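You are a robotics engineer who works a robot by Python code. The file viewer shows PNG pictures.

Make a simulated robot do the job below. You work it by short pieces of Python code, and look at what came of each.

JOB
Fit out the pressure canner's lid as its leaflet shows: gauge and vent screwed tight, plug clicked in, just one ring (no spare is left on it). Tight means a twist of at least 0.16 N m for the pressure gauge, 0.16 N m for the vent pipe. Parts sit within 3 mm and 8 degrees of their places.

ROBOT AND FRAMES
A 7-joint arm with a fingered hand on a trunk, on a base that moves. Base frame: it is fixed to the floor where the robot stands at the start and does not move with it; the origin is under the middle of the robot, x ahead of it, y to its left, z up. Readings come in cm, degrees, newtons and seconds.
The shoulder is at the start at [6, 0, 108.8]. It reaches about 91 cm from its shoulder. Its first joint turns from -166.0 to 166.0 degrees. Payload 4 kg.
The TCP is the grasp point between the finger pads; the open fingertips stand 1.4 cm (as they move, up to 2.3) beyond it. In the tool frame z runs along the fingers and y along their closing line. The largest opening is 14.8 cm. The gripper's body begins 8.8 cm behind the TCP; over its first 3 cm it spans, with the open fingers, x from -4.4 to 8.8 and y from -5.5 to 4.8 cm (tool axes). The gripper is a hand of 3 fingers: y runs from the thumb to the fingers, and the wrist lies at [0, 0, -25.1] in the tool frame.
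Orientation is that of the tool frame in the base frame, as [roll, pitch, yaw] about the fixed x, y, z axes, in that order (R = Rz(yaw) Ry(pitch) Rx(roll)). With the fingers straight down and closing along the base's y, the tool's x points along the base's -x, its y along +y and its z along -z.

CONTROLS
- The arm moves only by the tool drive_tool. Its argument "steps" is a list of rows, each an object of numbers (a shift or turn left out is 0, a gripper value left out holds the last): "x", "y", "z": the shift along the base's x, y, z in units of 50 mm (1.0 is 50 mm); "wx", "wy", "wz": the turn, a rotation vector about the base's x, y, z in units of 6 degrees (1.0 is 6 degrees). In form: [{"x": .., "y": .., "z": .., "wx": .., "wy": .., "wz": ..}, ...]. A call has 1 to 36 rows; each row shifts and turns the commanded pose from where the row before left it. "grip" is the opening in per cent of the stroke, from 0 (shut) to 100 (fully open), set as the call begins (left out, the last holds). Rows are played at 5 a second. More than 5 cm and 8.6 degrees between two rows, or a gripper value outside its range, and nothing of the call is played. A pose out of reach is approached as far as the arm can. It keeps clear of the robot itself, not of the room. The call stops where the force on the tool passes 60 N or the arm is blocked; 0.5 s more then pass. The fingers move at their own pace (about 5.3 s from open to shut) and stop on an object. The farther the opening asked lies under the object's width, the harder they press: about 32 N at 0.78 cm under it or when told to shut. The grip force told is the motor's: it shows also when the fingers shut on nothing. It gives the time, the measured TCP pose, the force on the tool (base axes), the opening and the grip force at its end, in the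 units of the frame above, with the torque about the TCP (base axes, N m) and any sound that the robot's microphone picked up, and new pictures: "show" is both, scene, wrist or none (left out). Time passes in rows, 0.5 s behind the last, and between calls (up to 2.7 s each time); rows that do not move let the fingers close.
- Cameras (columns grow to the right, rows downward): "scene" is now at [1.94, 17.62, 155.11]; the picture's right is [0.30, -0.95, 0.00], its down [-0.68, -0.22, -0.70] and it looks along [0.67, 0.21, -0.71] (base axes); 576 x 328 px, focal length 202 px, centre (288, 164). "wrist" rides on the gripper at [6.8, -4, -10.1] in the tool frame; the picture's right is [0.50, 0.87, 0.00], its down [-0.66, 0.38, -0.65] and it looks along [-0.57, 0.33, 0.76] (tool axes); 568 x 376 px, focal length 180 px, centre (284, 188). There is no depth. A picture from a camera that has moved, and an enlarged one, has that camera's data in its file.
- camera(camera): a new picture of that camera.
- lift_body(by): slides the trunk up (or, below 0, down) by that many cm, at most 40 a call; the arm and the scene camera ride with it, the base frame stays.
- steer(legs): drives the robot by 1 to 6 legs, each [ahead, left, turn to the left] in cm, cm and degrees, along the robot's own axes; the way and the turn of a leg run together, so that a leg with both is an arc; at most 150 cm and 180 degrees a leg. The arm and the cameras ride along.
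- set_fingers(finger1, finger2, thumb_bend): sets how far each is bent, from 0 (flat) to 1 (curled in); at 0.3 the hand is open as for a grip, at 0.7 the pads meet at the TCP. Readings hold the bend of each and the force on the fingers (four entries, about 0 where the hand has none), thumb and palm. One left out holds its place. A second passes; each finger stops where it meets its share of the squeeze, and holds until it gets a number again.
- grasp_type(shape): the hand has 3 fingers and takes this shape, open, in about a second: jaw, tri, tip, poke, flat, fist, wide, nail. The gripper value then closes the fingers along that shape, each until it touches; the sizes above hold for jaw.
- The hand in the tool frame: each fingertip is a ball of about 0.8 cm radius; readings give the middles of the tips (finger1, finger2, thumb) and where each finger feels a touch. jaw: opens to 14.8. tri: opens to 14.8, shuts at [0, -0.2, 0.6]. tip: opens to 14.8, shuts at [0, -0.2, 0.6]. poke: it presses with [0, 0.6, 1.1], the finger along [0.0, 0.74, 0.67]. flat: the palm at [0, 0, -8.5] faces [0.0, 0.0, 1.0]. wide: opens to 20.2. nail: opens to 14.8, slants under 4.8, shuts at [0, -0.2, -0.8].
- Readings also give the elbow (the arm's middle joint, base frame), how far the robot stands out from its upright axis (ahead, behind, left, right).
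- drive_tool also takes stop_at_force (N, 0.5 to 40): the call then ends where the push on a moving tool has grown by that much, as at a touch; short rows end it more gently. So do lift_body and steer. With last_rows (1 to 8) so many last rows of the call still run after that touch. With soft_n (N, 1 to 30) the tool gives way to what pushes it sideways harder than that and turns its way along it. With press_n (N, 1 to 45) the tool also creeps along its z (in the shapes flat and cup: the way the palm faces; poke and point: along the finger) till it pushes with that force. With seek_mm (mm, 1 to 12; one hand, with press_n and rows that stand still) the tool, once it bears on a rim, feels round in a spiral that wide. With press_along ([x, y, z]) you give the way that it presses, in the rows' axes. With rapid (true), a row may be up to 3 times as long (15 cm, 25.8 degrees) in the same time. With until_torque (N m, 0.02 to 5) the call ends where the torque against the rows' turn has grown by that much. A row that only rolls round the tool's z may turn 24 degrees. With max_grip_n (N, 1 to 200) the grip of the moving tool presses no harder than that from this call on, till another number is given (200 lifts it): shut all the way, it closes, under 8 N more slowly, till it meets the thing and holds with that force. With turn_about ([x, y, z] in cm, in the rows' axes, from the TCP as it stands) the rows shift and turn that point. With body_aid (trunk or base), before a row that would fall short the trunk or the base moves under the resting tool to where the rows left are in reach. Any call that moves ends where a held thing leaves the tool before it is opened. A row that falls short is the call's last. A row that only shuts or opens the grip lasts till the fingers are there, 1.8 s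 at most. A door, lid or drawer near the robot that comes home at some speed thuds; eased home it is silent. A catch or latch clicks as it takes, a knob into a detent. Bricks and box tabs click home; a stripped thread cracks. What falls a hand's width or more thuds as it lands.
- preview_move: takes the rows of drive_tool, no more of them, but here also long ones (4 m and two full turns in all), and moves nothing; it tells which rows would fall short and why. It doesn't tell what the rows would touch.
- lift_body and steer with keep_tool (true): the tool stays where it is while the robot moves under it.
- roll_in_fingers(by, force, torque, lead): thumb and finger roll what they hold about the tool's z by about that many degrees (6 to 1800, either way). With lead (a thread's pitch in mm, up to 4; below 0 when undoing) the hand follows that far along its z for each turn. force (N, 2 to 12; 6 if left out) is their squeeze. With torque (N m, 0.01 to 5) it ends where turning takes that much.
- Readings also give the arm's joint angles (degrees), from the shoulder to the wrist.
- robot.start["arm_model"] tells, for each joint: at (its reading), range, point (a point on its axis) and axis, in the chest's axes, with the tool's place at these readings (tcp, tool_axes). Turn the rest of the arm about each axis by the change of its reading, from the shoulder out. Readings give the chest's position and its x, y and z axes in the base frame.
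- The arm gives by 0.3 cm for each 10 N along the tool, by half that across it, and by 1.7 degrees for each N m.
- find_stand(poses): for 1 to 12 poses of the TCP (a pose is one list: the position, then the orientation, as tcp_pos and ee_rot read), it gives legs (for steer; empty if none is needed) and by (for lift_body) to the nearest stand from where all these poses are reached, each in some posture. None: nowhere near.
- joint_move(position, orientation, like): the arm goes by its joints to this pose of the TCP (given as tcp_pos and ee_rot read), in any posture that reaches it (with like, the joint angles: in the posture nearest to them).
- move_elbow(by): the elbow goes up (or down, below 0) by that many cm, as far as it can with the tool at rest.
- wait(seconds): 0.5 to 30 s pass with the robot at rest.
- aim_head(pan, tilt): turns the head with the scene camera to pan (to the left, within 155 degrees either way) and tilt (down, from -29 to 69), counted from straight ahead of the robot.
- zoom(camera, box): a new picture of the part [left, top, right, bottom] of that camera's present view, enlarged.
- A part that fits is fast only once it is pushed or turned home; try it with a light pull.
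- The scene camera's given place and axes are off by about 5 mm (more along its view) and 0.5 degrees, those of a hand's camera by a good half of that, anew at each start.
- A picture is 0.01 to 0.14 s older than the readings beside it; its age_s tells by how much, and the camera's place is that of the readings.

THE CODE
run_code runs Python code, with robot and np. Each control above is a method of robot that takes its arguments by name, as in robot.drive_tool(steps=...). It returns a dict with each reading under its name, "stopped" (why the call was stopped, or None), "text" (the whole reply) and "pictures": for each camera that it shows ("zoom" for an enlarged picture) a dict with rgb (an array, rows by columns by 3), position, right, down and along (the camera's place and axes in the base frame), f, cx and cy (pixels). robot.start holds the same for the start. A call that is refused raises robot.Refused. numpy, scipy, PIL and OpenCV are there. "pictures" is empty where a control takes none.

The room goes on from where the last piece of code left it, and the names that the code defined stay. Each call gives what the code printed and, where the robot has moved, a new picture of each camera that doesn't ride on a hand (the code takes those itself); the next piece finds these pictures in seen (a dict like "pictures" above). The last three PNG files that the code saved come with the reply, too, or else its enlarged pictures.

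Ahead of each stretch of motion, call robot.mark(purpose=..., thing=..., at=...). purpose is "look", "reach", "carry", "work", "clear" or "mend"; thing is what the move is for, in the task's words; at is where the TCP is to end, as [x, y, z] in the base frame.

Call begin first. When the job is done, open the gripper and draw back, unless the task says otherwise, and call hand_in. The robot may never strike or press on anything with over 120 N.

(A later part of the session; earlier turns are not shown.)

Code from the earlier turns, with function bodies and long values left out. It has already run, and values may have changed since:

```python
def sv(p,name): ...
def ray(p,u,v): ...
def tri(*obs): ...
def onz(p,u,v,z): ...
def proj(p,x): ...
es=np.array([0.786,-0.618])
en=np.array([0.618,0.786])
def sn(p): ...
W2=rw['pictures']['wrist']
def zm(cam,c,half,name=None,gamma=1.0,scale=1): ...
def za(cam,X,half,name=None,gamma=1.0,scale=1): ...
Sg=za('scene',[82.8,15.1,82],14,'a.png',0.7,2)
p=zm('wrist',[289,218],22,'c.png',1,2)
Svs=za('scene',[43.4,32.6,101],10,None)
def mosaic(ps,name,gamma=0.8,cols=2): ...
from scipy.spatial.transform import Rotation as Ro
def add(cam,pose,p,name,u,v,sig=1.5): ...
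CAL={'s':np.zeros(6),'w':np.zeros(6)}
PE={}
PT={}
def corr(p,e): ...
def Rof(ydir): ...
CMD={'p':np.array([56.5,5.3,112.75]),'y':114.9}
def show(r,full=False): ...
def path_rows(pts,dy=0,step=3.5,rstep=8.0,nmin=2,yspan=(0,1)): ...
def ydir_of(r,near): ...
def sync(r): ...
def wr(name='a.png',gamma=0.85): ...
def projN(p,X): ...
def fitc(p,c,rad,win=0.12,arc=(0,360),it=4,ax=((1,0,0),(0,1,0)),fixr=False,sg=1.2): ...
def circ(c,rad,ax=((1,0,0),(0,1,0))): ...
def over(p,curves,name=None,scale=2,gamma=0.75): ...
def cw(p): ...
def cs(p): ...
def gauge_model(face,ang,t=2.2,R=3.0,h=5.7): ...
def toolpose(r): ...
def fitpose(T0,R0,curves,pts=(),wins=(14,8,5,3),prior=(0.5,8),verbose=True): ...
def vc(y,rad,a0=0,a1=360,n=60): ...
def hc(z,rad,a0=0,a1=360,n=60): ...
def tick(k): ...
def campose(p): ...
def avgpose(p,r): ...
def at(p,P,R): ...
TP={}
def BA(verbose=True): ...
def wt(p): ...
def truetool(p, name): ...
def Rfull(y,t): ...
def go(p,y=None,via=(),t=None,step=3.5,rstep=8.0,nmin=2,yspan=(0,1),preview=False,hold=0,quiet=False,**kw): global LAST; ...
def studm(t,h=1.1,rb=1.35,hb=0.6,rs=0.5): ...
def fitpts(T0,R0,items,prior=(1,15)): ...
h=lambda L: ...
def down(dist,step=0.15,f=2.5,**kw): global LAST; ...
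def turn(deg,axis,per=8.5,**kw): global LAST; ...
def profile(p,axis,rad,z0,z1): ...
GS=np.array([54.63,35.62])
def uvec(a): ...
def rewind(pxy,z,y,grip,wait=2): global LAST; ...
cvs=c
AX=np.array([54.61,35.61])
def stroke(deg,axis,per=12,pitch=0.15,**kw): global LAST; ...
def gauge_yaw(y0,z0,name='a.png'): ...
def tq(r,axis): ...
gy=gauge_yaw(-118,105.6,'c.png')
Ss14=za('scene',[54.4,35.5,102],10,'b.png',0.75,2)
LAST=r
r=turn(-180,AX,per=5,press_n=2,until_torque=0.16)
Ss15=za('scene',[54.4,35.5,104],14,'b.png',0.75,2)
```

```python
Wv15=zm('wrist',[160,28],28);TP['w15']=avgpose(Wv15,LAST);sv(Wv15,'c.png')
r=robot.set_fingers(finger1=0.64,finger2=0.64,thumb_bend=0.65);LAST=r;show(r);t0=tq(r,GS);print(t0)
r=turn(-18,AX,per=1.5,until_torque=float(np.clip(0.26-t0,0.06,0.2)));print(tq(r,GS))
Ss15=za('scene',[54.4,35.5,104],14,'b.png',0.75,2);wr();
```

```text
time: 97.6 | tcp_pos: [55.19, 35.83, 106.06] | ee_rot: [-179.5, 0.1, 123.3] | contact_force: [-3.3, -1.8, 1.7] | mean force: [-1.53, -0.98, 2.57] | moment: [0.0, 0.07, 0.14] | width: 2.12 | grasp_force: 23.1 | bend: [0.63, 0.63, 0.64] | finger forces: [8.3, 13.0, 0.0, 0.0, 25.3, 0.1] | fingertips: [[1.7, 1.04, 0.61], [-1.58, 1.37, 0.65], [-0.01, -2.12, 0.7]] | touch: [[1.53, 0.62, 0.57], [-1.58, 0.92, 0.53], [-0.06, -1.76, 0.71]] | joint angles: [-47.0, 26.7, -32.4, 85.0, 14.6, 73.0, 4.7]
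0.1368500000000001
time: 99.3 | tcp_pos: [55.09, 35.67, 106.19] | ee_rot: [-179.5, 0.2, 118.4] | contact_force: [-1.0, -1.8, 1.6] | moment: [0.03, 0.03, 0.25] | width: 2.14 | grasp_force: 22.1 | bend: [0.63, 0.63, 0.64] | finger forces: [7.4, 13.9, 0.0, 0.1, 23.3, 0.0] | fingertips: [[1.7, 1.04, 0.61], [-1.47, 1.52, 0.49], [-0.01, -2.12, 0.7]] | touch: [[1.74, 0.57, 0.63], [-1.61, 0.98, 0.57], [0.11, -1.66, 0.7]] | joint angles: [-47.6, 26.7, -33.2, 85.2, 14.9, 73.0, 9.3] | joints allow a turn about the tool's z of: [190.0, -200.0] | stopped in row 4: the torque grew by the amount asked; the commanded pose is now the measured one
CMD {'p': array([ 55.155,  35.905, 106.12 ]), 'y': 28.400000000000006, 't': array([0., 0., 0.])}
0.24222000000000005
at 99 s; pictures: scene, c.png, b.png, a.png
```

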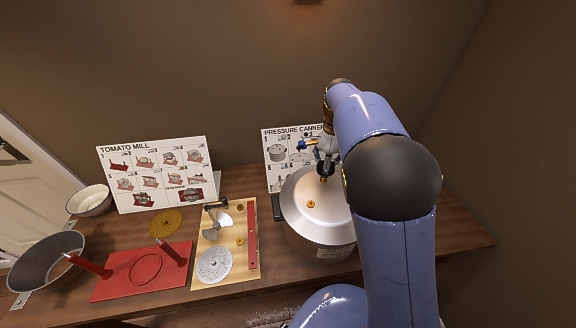

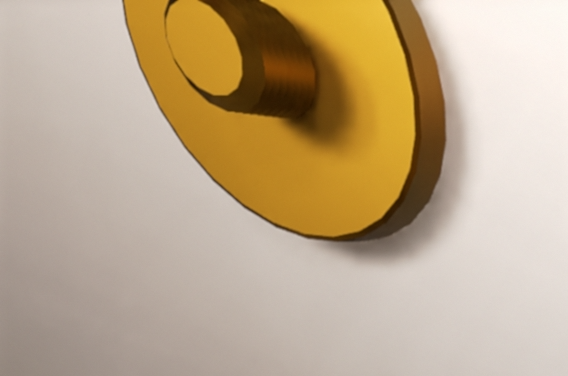

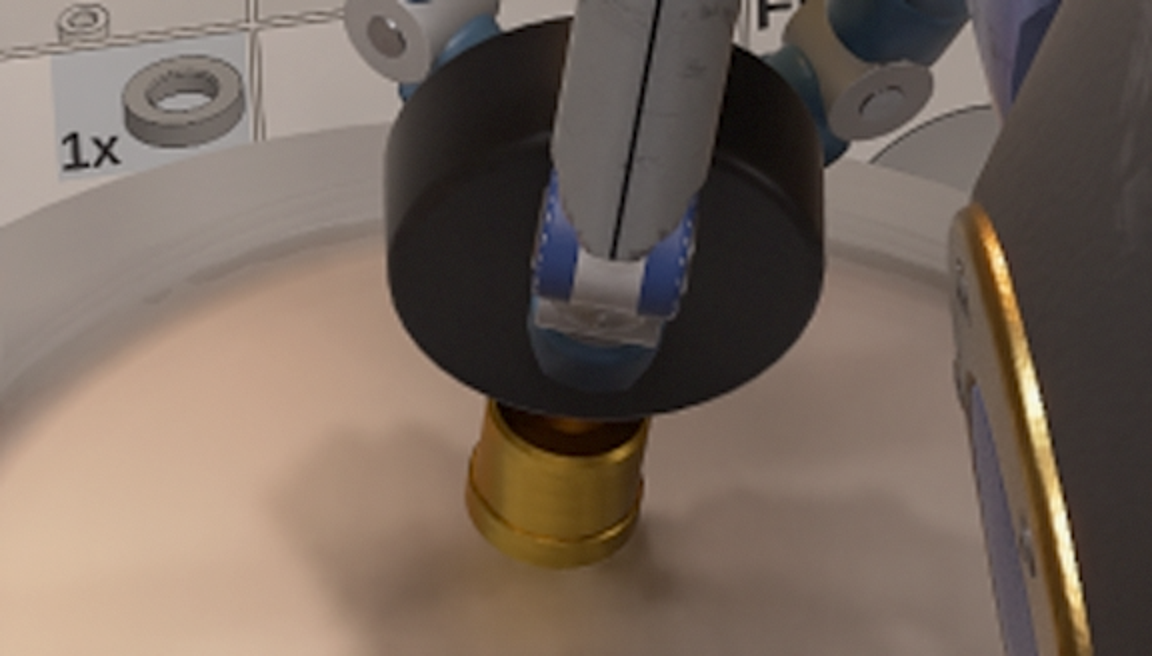

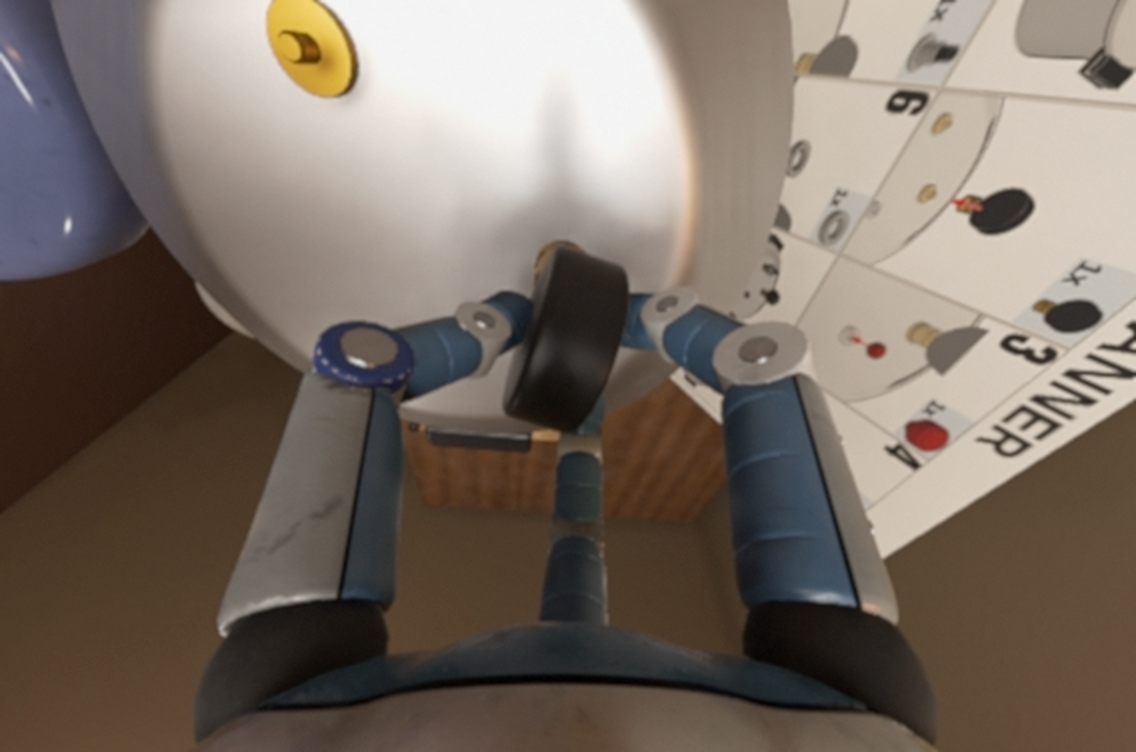

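```python
robot.mark(purpose='clear',thing='pressure gauge',at=[55.1,35.8,106.2])
r=robot.drive_tool(steps=[{'x':0}],grip=48);LAST=r;show(r)
W16=wr(None);TP['w16']=avgpose(W16,r);CMD['p']=TP['w16'][0].copy();CMD['y']=ydir_of(r,28);print(CMD,TP['w16'][1].as_euler('xyz',degrees=True))
gy=gauge_yaw(40,105.6,'c.png');print(gy)
Wv16=zm('wrist',[156,28],28)
q=cw(at(Wv16,*TP['w16']));c,rad,e=fitc(q,[43.7,32.72,100.19],1.27,0.12);print('vb',c,rad,e);cv16=c
c2,rad2,e=fitc(q,c+[0,0,1.07],0.3,0.06);print('vs',c2,rad2,e);cs16=c2
o1=over(q,[circ(c,rad),circ(c2,rad2)],scale=1)
Svs2=za('scene',[43.4,32.6,101],10);q=cs(Svs2);c,rad,e=fitc(q,cvs,1.275,0.1);print('vb scene',c,rad,e,cvs);o2=over(q,[circ(c,rad)],scale=1)
CC=np.array([51.3,31.35])
def snp(s,n,z): return np.r_[CC+s*es+n*en,z]
def line(a,b,n=30): return np.linspace(a,b,n)
print('handle',[ (tri((cs(Sg),*u),(corr(at(w_,*TP['w1']),CAL['w']+PE['w1']),*v))) for u,w_,v in [((85/2,48/2),p,(515/2,240/2)),((350/2,490/2),W2,(578/2,358/2))]])
Sh=za('scene',[55,35.8,121],36)
o3=over(cs(Sh),[circ(CMD['p']+[0,0,z],rr) for z,rr in ((9,4.5),(13.6,4.5),(18,4.5))],'b.png')
mosaic([o1,o2],'a.png',1)
```

```text
time: 100.8 | tcp_pos: [55.17, 35.72, 106.1] | ee_rot: [-179.6, 0.1, 118.2] | contact_force: [0.4, -0.3, 0.2] | mean force: [-0.48, -0.91, 0.24] | moment: [0.0, 0.0, 0.01] | width: 7.09 | grasp_force: 0.0 | bend: [0.51, 0.51, 0.51] | finger forces: [0.0, 0.0, 0.1, 0.1, 0.1, 0.0] | fingertips: [[3.75, 2.15, 0.58], [-3.8, 2.12, 0.59], [0.01, -4.3, 0.62]] | joint angles: [-47.6, 26.8, -33.2, 85.1, 15.0, 73.0, 9.7] | joints allow a turn about the tool's z of: [190.0, -200.0]
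{'p': array([ 55.2  ,  35.754, 106.102]), 'y': 28.200000000000003, 't': array([0., 0., 0.])} [-179.596    0.06   118.164]
36.0
vb [ 43.723  32.577 100.19 ] 1.2731860520145017 0.00435361563475678
vs [ 43.714  32.572 101.26 ] 0.30134130023244193 0.0017365056421908553
vb scene [ 43.691  32.727 100.19 ] 1.272886606041847 0.011296254009170337 [ 43.684  32.717 100.19 ]
handle [(array([68.81, 23.08, 96.16]), [0.0, 0.0]), (array([63.42, 16.34, 96.36]), [0.08, 0.08])]
at 101 s; pictures: scene, c.png, b.png, a.png
```

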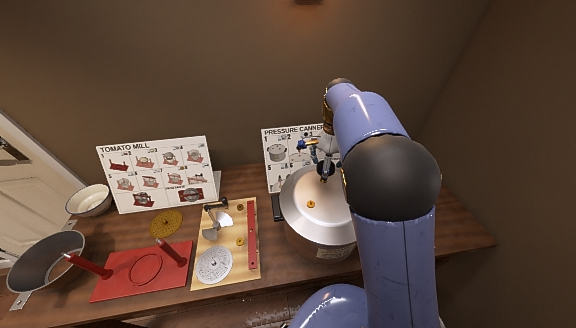

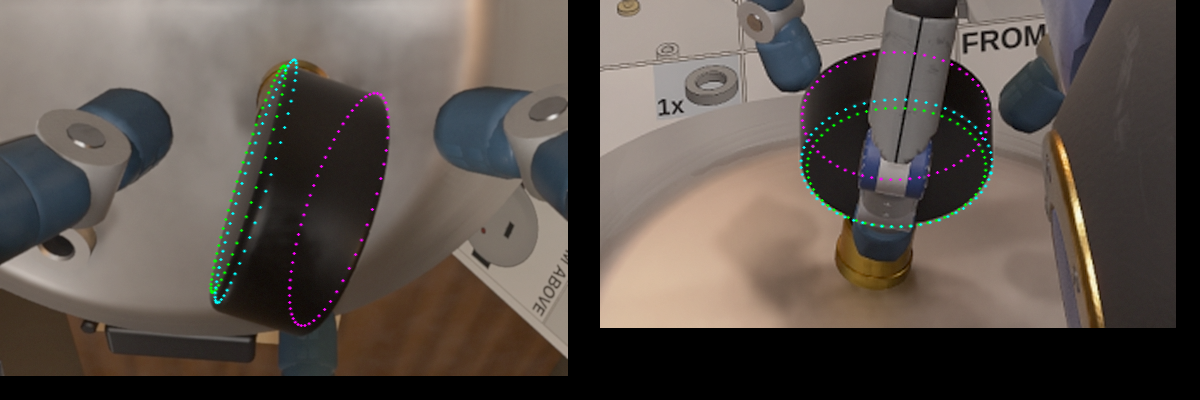

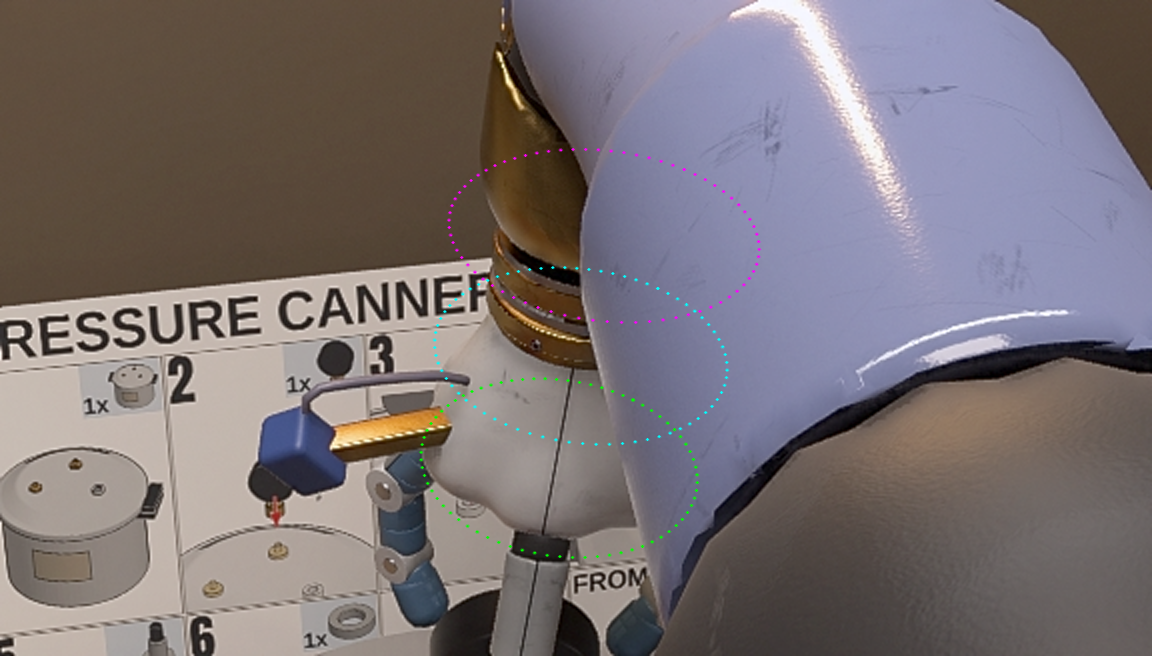

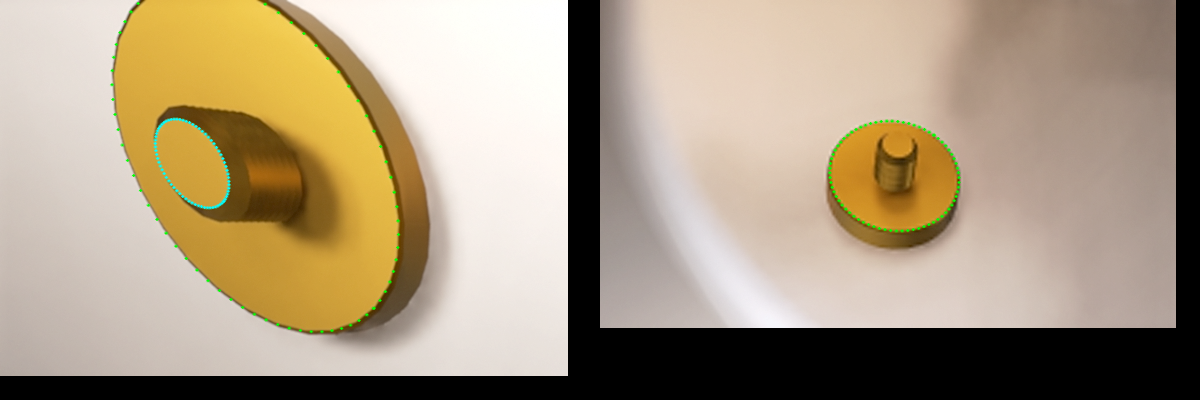

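```python
q=at(Wv16,*TP['w16']);add('w','w16',q,'vb',*proj(cw(q),cv16),1.5);add('w','w16',q,'vs',*proj(cw(q),cs16),1.0);add('s','s1',Svs,'vb',*proj(cs(Svs),cvs),1)
BA()
def hand_spheres(width):
    R=width/2+0.8;S=[]
    for a in (30,150,270):
        u=uvec(a)
        for (r0,z0),(r1,z1) in (((R,0.6),(R+1.2,-0.6)),((R+1.2,-0.6),(0.55*R+3.3,-3.2)),((0.55*R+3.3,-3.2),(3.0,-8.8))):
            for t in np.linspace(0,1,4): S.append([*(u*(r0+(r1-r0)*t)),z0+(z1-z0)*t,0.9 if z0>0 else 1.1])
    for z,rr in ((-9.5,4.9),(-11,4.9),(-12.7,4.8),(-15,3.3),(-17,3.5),(-19,4),(-22,4.6),(-25,5.5)):
        for a in range(0,360,20): S.append([*(uvec(a)*(rr-1)),z,1])
    S.append([7.3,-4.2,-11,2.0])
    return np.array(S)
def sdf(X):
    d={}
    x=X[:,:2]-CC;s=x@es;n=x@en;z=X[:,2];rr=np.linalg.norm(x,axis=1)
    box=lambda *q:np.linalg.norm(np.maximum(np.stack(q),0),axis=0)+np.minimum(np.max(q,axis=0),0)
    d['handle']=box(np.abs(s)-19.1,np.abs(n)-4.6,np.abs(z-94.6)-2)
    d['pot']=np.minimum(box(rr-15.8,z-96),box(rr-16.6,np.abs(z-95)-1.5))
    d['lid']=np.maximum(box(rr-16.6,z-99.7),(rr-10.5)*0.46+(z-99.7)*0.89)
    g=X[:,:2]-GS;d['gauge']=box(np.abs(g@uvec(36))-1.2,np.hypot(g@uvec(126),z-105.65)-3.05)
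    return d
def clearance(p,y,via,width,**kw):
    rows=path_rows([CMD['p'],*via,p],y-CMD['y'],1.0,3,**kw);H=hand_spheres(width);P=CMD['p'].copy();yy=CMD['y'];m={}
    for i,row in enumerate(rows):
        P=P+5*np.array([row['x'],row['y'],row['z']]);yy+=6*row['wz']
        for k,v in sdf(P+Rof(yy).apply(H[:,:3])).items():
            c=(v-H[:,3]).min()
            if k not in m or c<m[k][0]: m[k]=(round(float(c),2),P.round(1))
    print(m)
tgt=np.r_[PT['plug'][:2]+1.6*es,83.0]
via=[[55.2,35.75,116],[57,33,118],[76,9,114],[76,9.5,104]]
clearance(tgt,142,via,7,yspan=(0.15,0.75));go(tgt,142,via,yspan=(0.15,0.75),preview=True)
```

```text
bush [ 54.42  24.3  100.56] [0.03 0.03 0.25]
dial [83.41 14.54 82.72] [0.07 0.05 0.27]
gb [ 54.64  35.59 100.27] [0.03 0.04 0.25]
gs [ 54.64  35.61 101.34] [0.04 0.05 0.25]
plug [69.22 15.16 78.87] [0.07 0.06 0.28]
r1 [75.44  4.46 78.13] [0.05 0.05 0.26]
r2 [75.81 14.8  78.13] [0.05 0.05 0.27]
vb [ 43.71  32.7  100.27] [0.05 0.04 0.25]
vs [ 43.71  32.71 101.36] [0.05 0.04 0.25]
vtop [65.81  5.39 82.14] [0.07 0.05 0.27]
wtop [70.1  -0.07 82.18] [0.09 0.05 0.28]
scene [ 0.28 -0.19  0.89 -0.14 -0.25  0.27] [0.14 0.21 0.25 0.12 0.12 0.12]
wrist [ 0.06  0.14  0.19 -0.06 -0.41  0.23] [0.06 0.16 0.19 0.09 0.11 0.09]
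rms 0.3 []
{'handle': (1.75, array([70.5, 14.2, 83. ])), 'pot': (4.27, array([70.5, 14.2, 83. ])), 'lid': (4.27, array([70.5, 14.2, 83. ])), 'gauge': (0.61, array([ 55.2,  35.8, 106.4]))}
26 every row is in reach
fingertips at the last pose, as now bent (base frame): [[66.5, 12.5, 82.3], [71.0, 18.5, 82.4], [73.9, 11.5, 82.4]]
[[ 55.2  35.7 106.8]
 [ 55.6  35.1 110.8]
 [ 57.9  32.2 113.8]
 [ 60.9  28.3 114.4]
 [ 63.9  24.4 113.8]
 [ 66.8  20.7 112.3]
 [ 69.4  17.3 109.9]
 [ 71.6  14.5 106.5]
 [ 72.9  12.7 102.1]
 [ 73.1  12.1  97.3]
 [ 72.6  12.4  92.4]
 [ 71.6  13.2  87.6]
 [ 70.7  14.   83.7]]
at 101 s; pictures: scene
```

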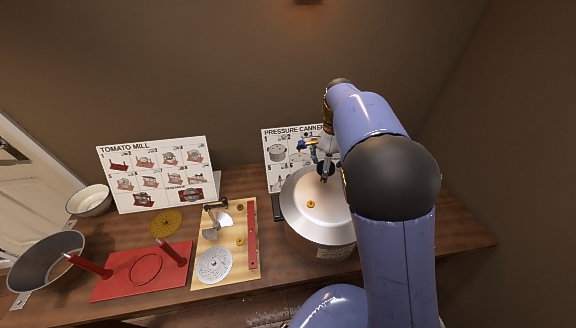

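```python
robot.mark(purpose='reach',thing='red plug',at=[69.2,15.2,79.2])
r=go(tgt,142,via,yspan=(0.15,0.75))
W17=wr();TP['w17']=avgpose(W17,r)
Wp17=za('wrist',PT['plug']-[0,0,0.5],24)
over(cw(at(Wp17,*TP['w17'])),[circ(PT['plug'],0.9),circ(PT['plug']-[0,0,0.8],1.05),circ(PT['plug']-[0,0,1.65],0.6)],'b.png')
Sh=za('scene',[68,15,88],26,'c.png',0.7,2)
```

```text
time: 106.4 | tcp_pos: [70.37, 14.14, 82.81] | ee_rot: [-179.6, 0.0, -128.1] | contact_force: [-0.1, -0.4, 0.1] | moment: [-0.01, 0.0, 0.0] | width: 7.09 | grasp_force: 0.1 | bend: [0.51, 0.51, 0.51] | finger forces: [0.0, 0.1, 0.1, 0.0, 0.0, 0.0] | fingertips: [[3.75, 2.15, 0.58], [-3.8, 2.12, 0.59], [0.01, -4.3, 0.62]] | joint angles: [-1.7, 44.4, -12.2, 96.7, 13.0, 40.1, -133.9] | joints allow a turn about the tool's z of: [340.0, -90.0]
at 106 s; pictures: scene, a.png, b.png, c.png
```

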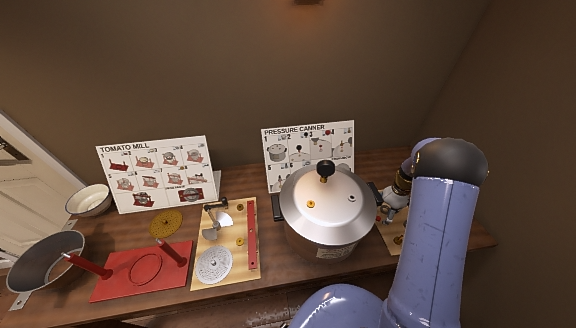

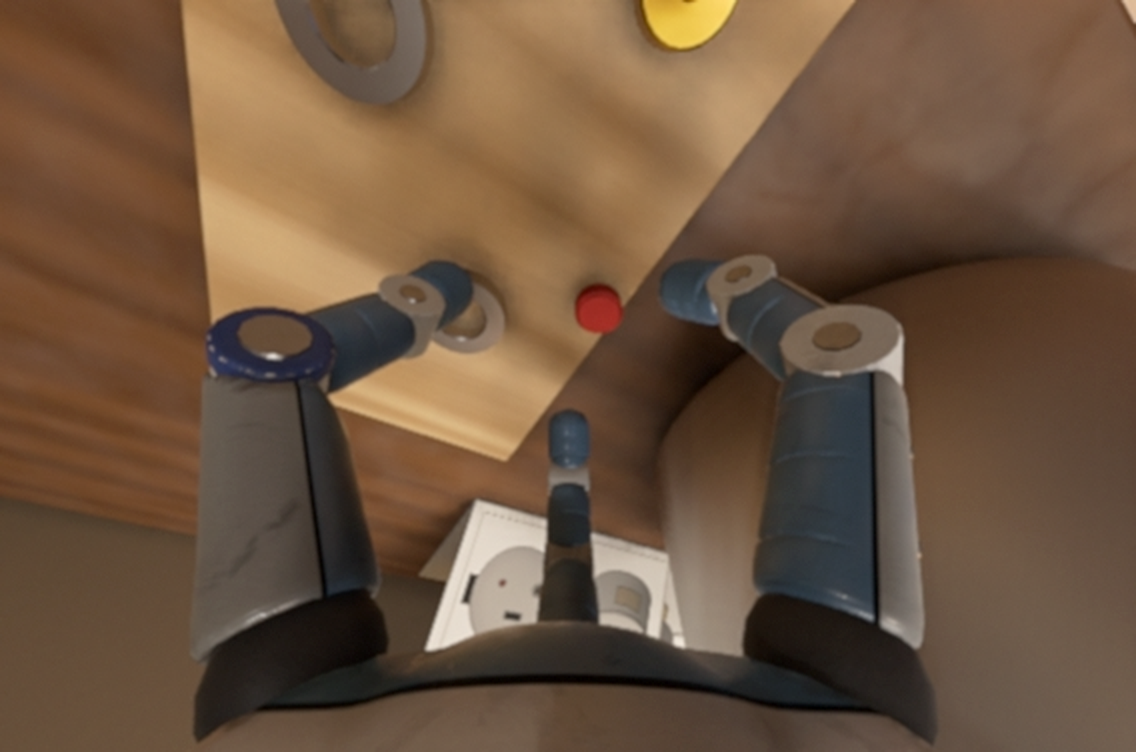

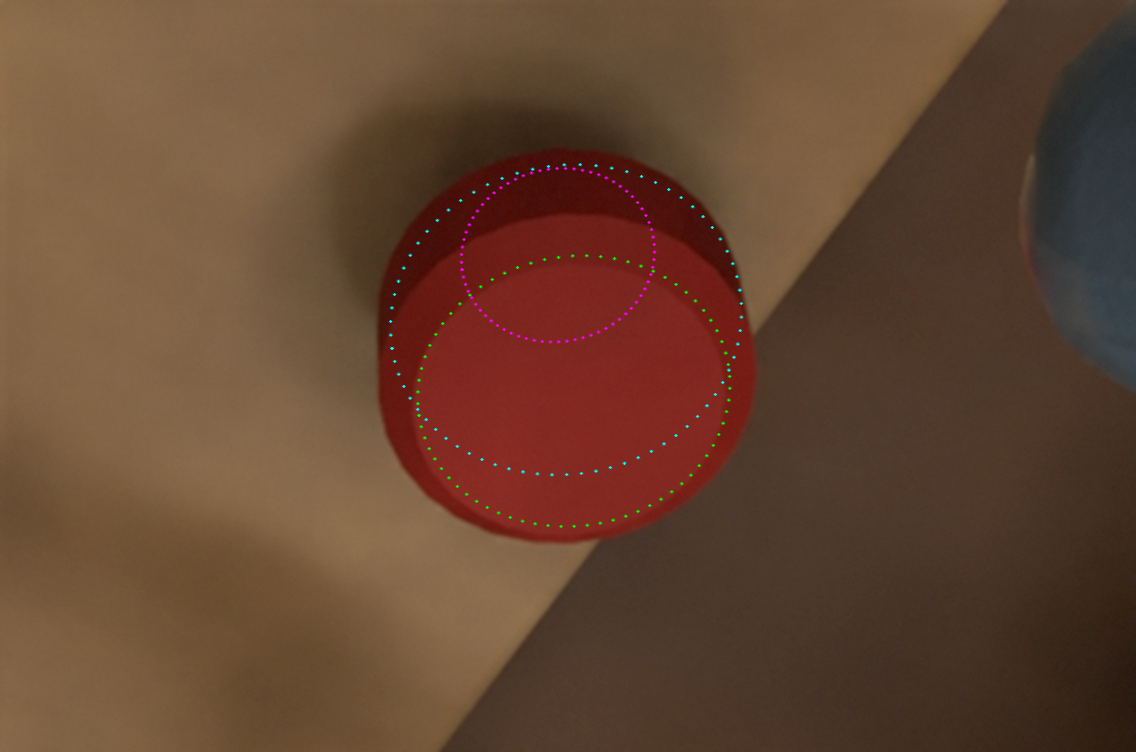

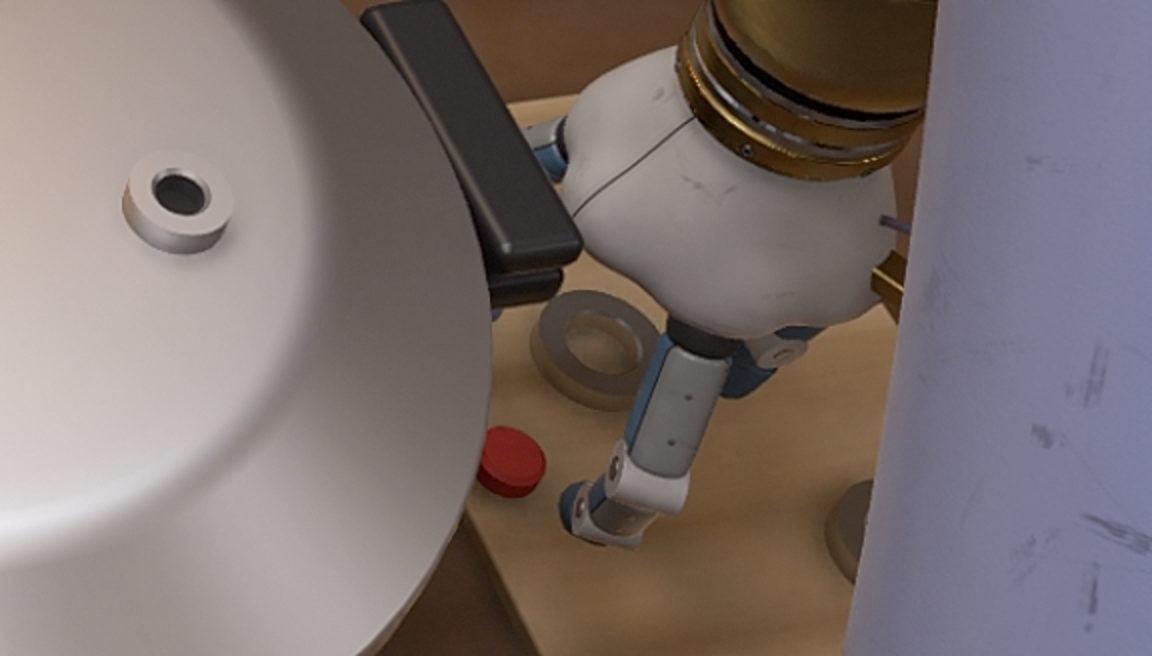

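```python
q=cw(at(Wp17,*TP['w17']));c,rad,e=fitc(q,PT['plug'],0.9,0.08);print('plug',c,rad,e);add('w','w17',at(Wp17,*TP['w17']),'plug',*proj(q,c),0.7)
c1,rad1,e=fitc(q,c-[0,0,0.8],1.1,0.06,(200,320),fixr=True);print('lower edge',c1,e)
Wv17=zm('wrist',[342,30],30);Wr17=zm('wrist',[176,36],36)
q=cw(at(Wr17,*TP['w17']));c2,rad,e=fitc(q,PT['r1'],2.12,0.12,(20,200));print('r1',c2,rad,e);o1=over(q,[circ(c2,rad)],scale=1)
q=cw(at(Wv17,*TP['w17']));o2=over(q,[circ(np.r_[PT['vtop'][:2],78.6],1.55),circ(np.r_[PT['vtop'][:2],77.25],1.65)],scale=1)
mosaic([o1,o2],'c.png',1)
def setcmd(P,R,near):
    CMD['p']=np.array(P,float).copy();y=R.as_euler('xyz',degrees=True)[2]-90;CMD['y']=y+360*round((near-y)/360);CMD['t']=(Rof(CMD['y']).inv()*R).as_rotvec()
setcmd(*TP['w17'],142);print(CMD)
tgt=c+[0,0,-0.47+0.6]
r=go(tgt,142,via=[tgt+[0,0,1.5]],t=np.zeros(3),step=0.9,grip=22,stop_at_force=5)
W18=wr();Wp18=zm('wrist',[284,176],36)
over(wt(Wp18),[circ([0,0,0.13],0.9),circ([0,0,0.33],1.1),circ([0,0,0.93],1.1)],'b.png');
```

```text
plug [69.256 15.217 78.869] 0.9036188071723958 0.0023933635784421092
lower edge [69.26  15.11  78.069] 0.0032786885061428794
r1 [75.487  4.483 78.126] 2.114360798637382 0.001984259851655956
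{'p': array([70.449, 14.123, 82.901]), 'y': np.float64(141.86726711861914), 't': array([ 0.005, -0.001,  0.   ])}
time: 108.8 | tcp_pos: [69.15, 15.36, 78.95] | ee_rot: [-179.6, 0.1, -128.1] | contact_force: [0.2, -0.5, 1.3] | moment: [0.04, 0.01, -0.02] | width: 3.35 | grasp_force: 0.2 | bend: [0.61, 0.61, 0.61] | finger forces: [0.0, 0.0, 0.0, 0.1, 0.0, 0.1] | fingertips: [[2.13, 1.25, 0.63], [-2.08, 1.22, 0.52], [-0.01, -2.43, 0.6]] | joint angles: [-3.2, 48.2, -11.8, 98.3, 15.2, 34.8, -134.0] | joints allow a turn about the tool's z of: [340.0, -90.0]
at 109 s; pictures: scene, c.png, a.png, b.png
```

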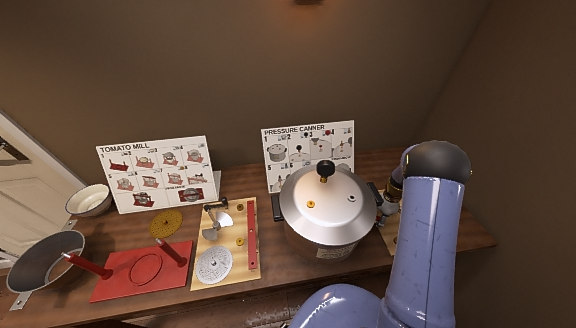

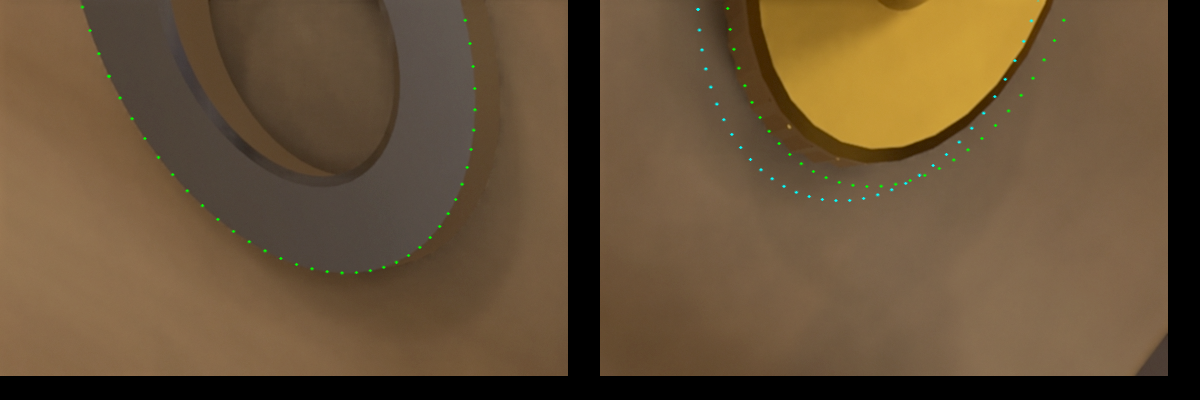

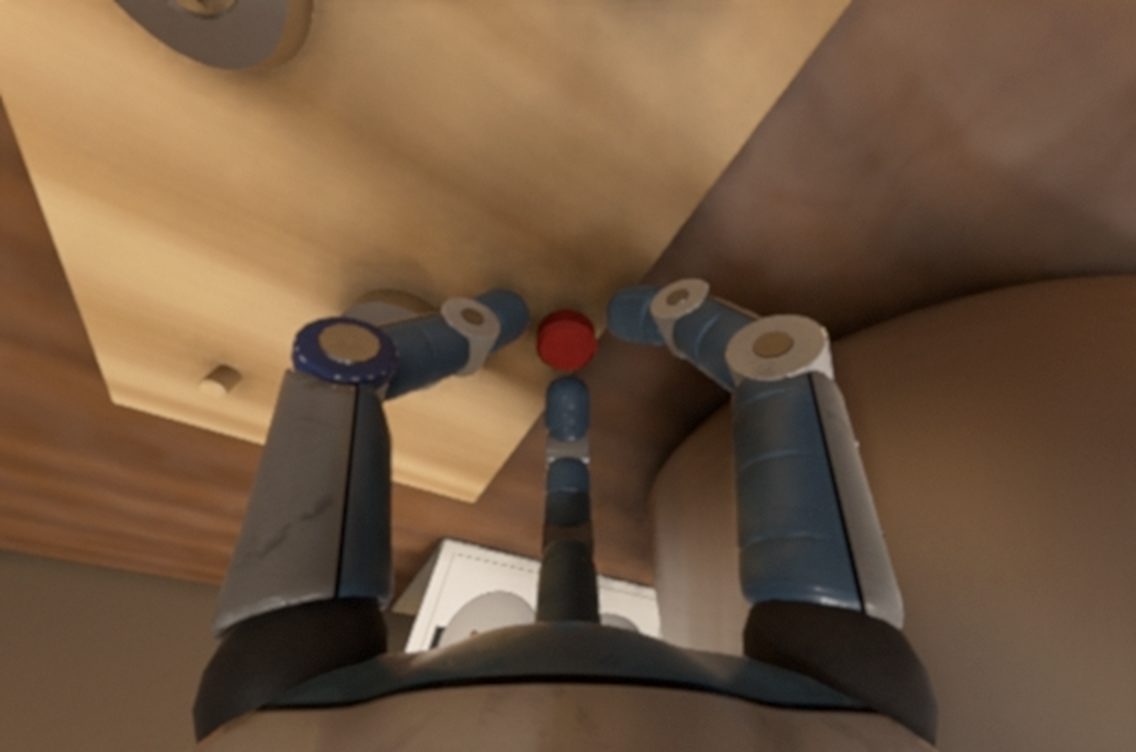

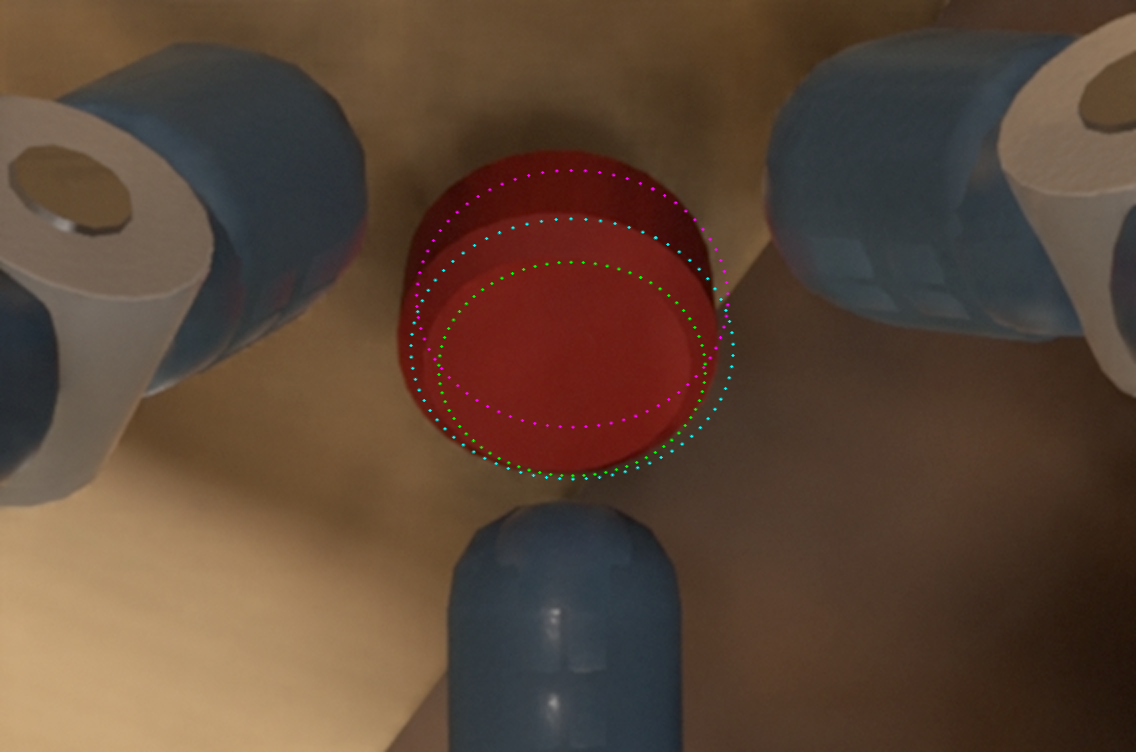

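```python
r=robot.drive_tool(steps=[{'x':0}]*2,grip=0,max_grip_n=10);LAST=r;show(r)
Wp19=zm('wrist',[284,176],36)
PM=[hc(0,0.9),hc(-0.2,1.1),hc(-1.0,1.1)]
FL=Ro.from_euler('x',180,degrees=True)
def fitplug(pic,T0,name):
    a=wt(pic)
    T,R=fitpose(np.array(T0,float),FL,[(a,hc(0,0.9),1),(a,hc(-0.2,1.1),1),(a,hc(-1.0,1.1,-45,105),1)],wins=(10,6,4,3))
    over(a,[T+R.apply(c) for c in PM],name);return T,R
PTt,PR=fitplug(Wp19,[0,-0.05,0.13],'b.png')
```

```text
time: 110.1 | tcp_pos: [69.16, 15.36, 78.96] | ee_rot: [-179.6, 0.1, -128.1] | contact_force: [0.1, 0.4, 0.5] | mean force: [-0.03, 0.09, 0.03] | moment: [0.01, 0.01, 0.03] | width: 1.96 | grasp_force: 9.8 | bend: [0.66, 0.66, 0.65] | finger forces: [8.3, 8.0, 0.0, 0.0, 8.0, 0.0] | fingertips: [[1.37, 0.81, 0.51], [-1.48, 0.84, 0.52], [0.01, -1.64, 0.5]] | touch: [[0.88, 0.51, 0.53], [-1.03, 0.52, 0.51], [0.1, -1.14, 0.51]] | joint angles: [-3.2, 48.2, -11.8, 98.4, 15.2, 34.7, -134.0] | joints allow a turn about the tool's z of: [340.0, -90.0]
fit [-0.006 -0.039  0.028] axis [-0.006  0.015 -1.   ] ydir -85.4 med 0.29
at 110 s; pictures: scene, b.png
```

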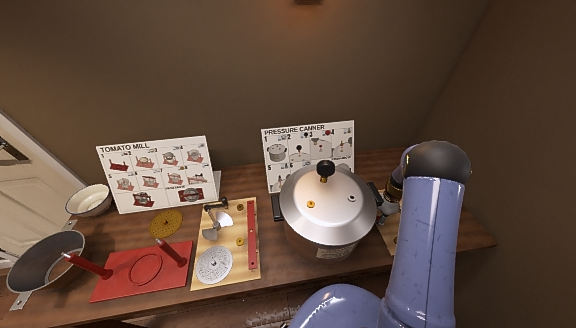

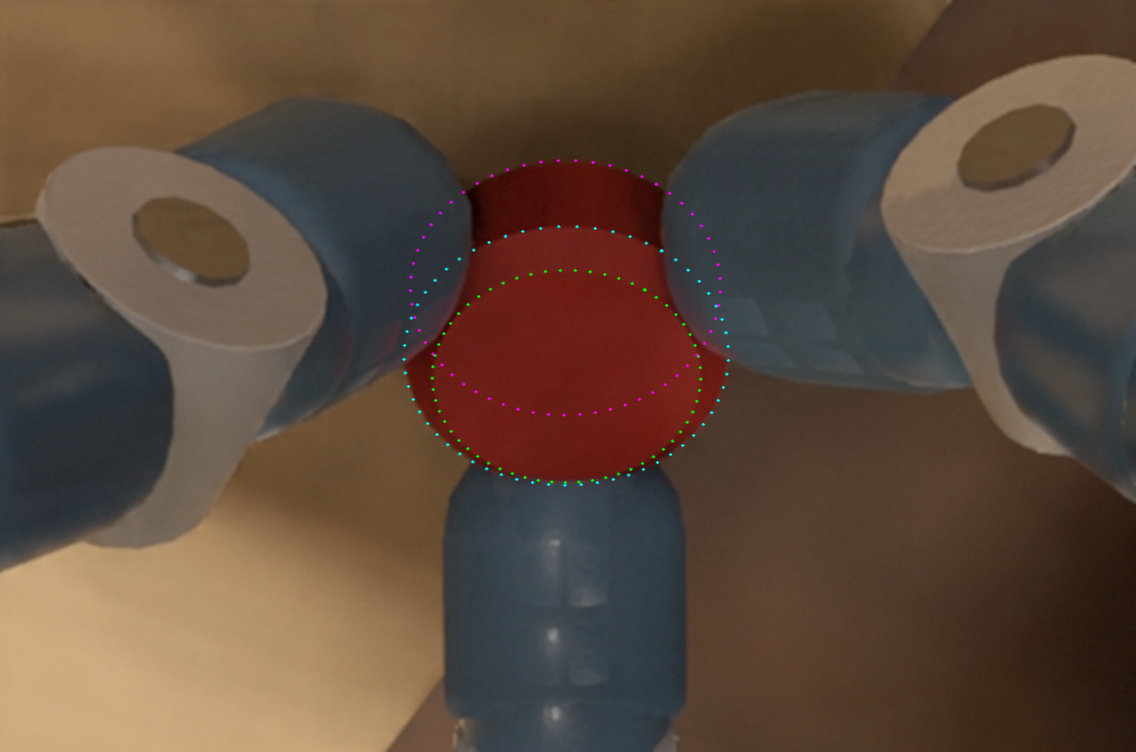

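```python
P0=CMD['p'].copy()
tgt=PT['bush']+[0,0,3.0]
via=[P0+[0,0,8],[77,9,84],[76,10,112],[60,20,110],tgt+[0,0,4]]
clearance(tgt,172,via,2,yspan=(0.55,0.95))
rows=path_rows([CMD['p'],*via,tgt],30);print((P0+5*np.cumsum([[r_[k] for k in 'xyz'] for r_ in rows],0)).round(1))
```

```text
{'handle': (0.3, array([69.3, 15.2, 80. ])), 'pot': (2.92, array([69.3, 15.2, 80. ])), 'lid': (2.36, array([ 54.4,  24.3, 103.6])), 'gauge': (3.88, array([ 54.4,  24.3, 103.6]))}
[[ 69.3  15.2  79.9]
 [ 69.8  14.8  82. ]
 [ 71.   13.8  85. ]
 [ 71.9  13.   88. ]
 [ 72.3  12.6  91.2]
 [ 72.1  12.6  94.5]
 [ 71.3  13.1  97.6]
 [ 70.   13.8 100.5]
 [ 68.3  15.  103. ]
 [ 66.1  16.4 105.1]
 [ 63.6  18.  106.5]
 [ 61.   19.8 107.2]
 [ 58.3  21.6 107.1]
 [ 55.7  23.3 106.1]
 [ 54.6  24.2 104.5]
 [ 54.4  24.3 103.6]]
at 110 s; pictures: none, as the robot has not moved
```

```python
robot.mark(purpose='carry',thing='red plug',at=[54.4,24.3,101.6])
via=[P0+[0,0,8],P0+[0.5,-0.4,5],[80,6.5,88],[76,10,112],[60,20,110],tgt+[0,0,4]]
clearance(tgt,172,via,2,yspan=(0.55,0.95))
r=go(tgt,172,via,yspan=(0.55,0.95),step=3)
W20=wr();TP['w20']=avgpose(W20,r)
Wp20=zm('wrist',[284,164],40)
PTt,PR=fitplug(Wp20,PTt,'b.png')
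Sp20=za('scene',PT['bush']+[0,0,1.5],12,'c.png',0.75,2)
```

```text
{'handle': (0.25, array([69.3, 15.2, 80. ])), 'pot': (2.81, array([69.3, 15.2, 80.9])), 'lid': (2.36, array([ 54.4,  24.3, 103.6])), 'gauge': (3.88, array([ 54.4,  24.3, 103.6]))}
time: 114.2 | tcp_pos: [54.24, 24.37, 103.76] | ee_rot: [-179.9, 0.1, -98.1] | contact_force: [0.0, -0.7, -0.3] | moment: [0.01, 0.0, 0.01] | width: 2.03 | grasp_force: 9.9 | bend: [0.66, 0.66, 0.65] | finger forces: [9.0, 8.4, 0.0, 0.1, 9.1, 0.1] | fingertips: [[1.37, 0.81, 0.51], [-1.39, 0.77, 0.49], [0.01, -1.64, 0.5]] | touch: [[1.08, 0.52, 0.5], [-0.99, 0.49, 0.5], [0.13, -1.06, 0.47]] | joint angles: [-17.7, 10.8, -4.1, 108.1, 0.8, 61.1, -133.5] | joints allow a turn about the tool's z of: [360.0, -40.0]
fit [ 0.194 -0.136 -0.27 ] axis [ 0.034  0.009 -0.999] ydir -74.7 med 0.48
at 114 s; pictures: scene, a.png, b.png, c.png
```

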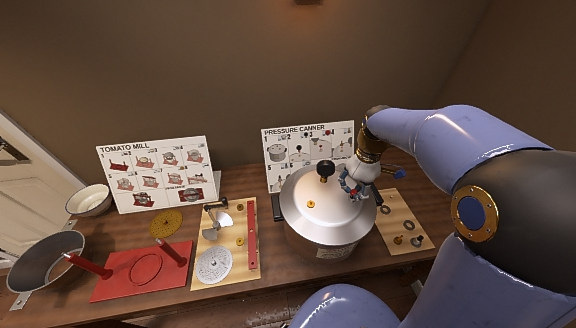

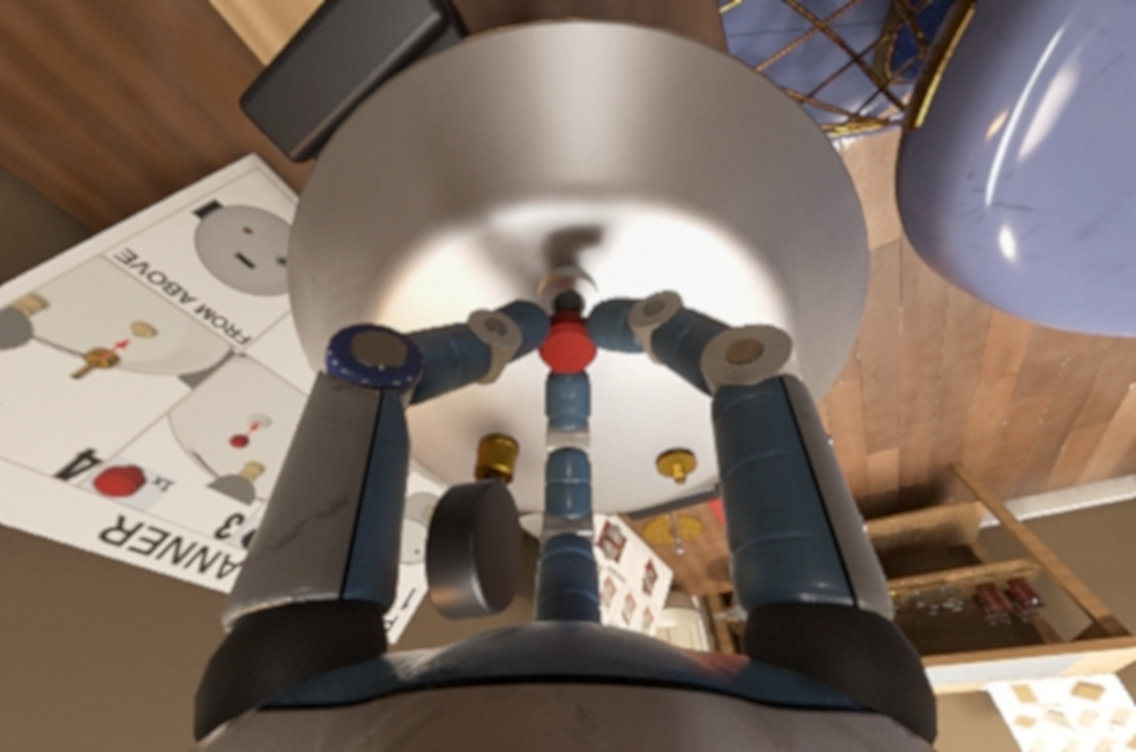

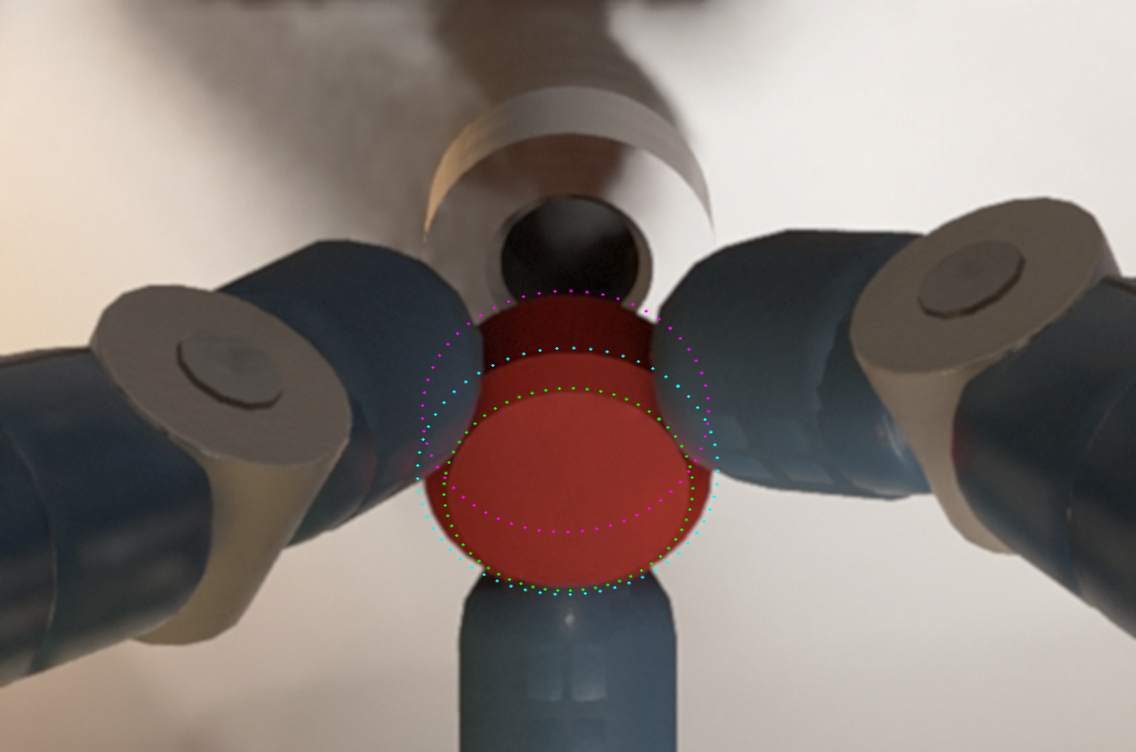

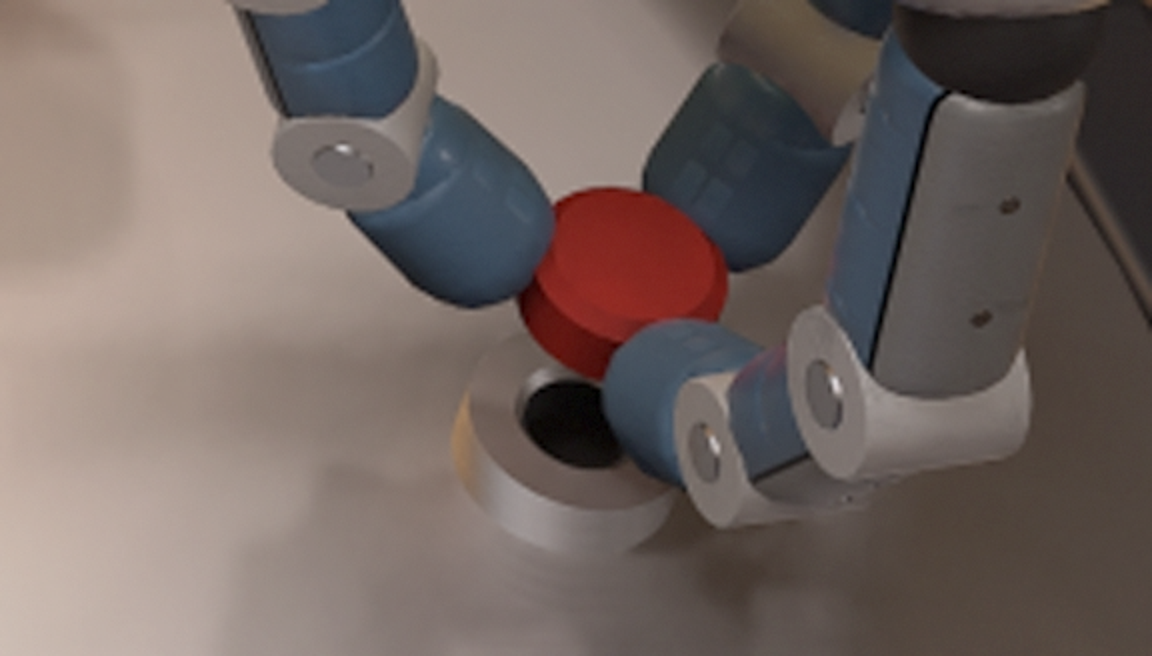

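```python
PTt=np.array([0,-0.03,0.03]);P_,R_=TP['w20']
q=cw(at(Wp20,P_,R_));c,rad,e=fitc(q,PT['bush'],1.28,0.08,(215,370));print('bush outer',c,rad,e)
c2,rad2,e=fitc(q,c,0.745,0.04,(170,415),fixr=True);print('bush inner',c2,rad2,e)
pl=P_+R_.apply(PTt);print('plug',pl,'offset',c-pl)
o1=over(q,[circ(c,rad),circ(c2,rad2)]+[pl+k for k in PM],'a.png')
b=cs(Sp20);c3,rad3,e=fitc(b,onz(b,628/2,255/2,pl[2]),0.9,0.06,fixr=True);print('plug scene',c3,e,'offset',PT['bush']-c3)
o2=over(b,[circ(PT['bush'],1.28),circ(PT['bush'],0.745)]+[c3+k for k in PM],'b.png')
```

```text
bush outer [ 54.344  24.32  100.558] 1.3019857580333558 0.0034665002554448154
bush inner [ 54.356  24.324 100.558] 0.7449996356078046 0.0038505011872872474
plug [ 54.33   24.377 103.727] offset [ 0.015 -0.057 -3.169]
plug scene [ 54.371  24.392 103.73 ] 0.009684465471532455 offset [ 0.05  -0.09  -3.172]
at 114 s; pictures: a.png, b.png
```

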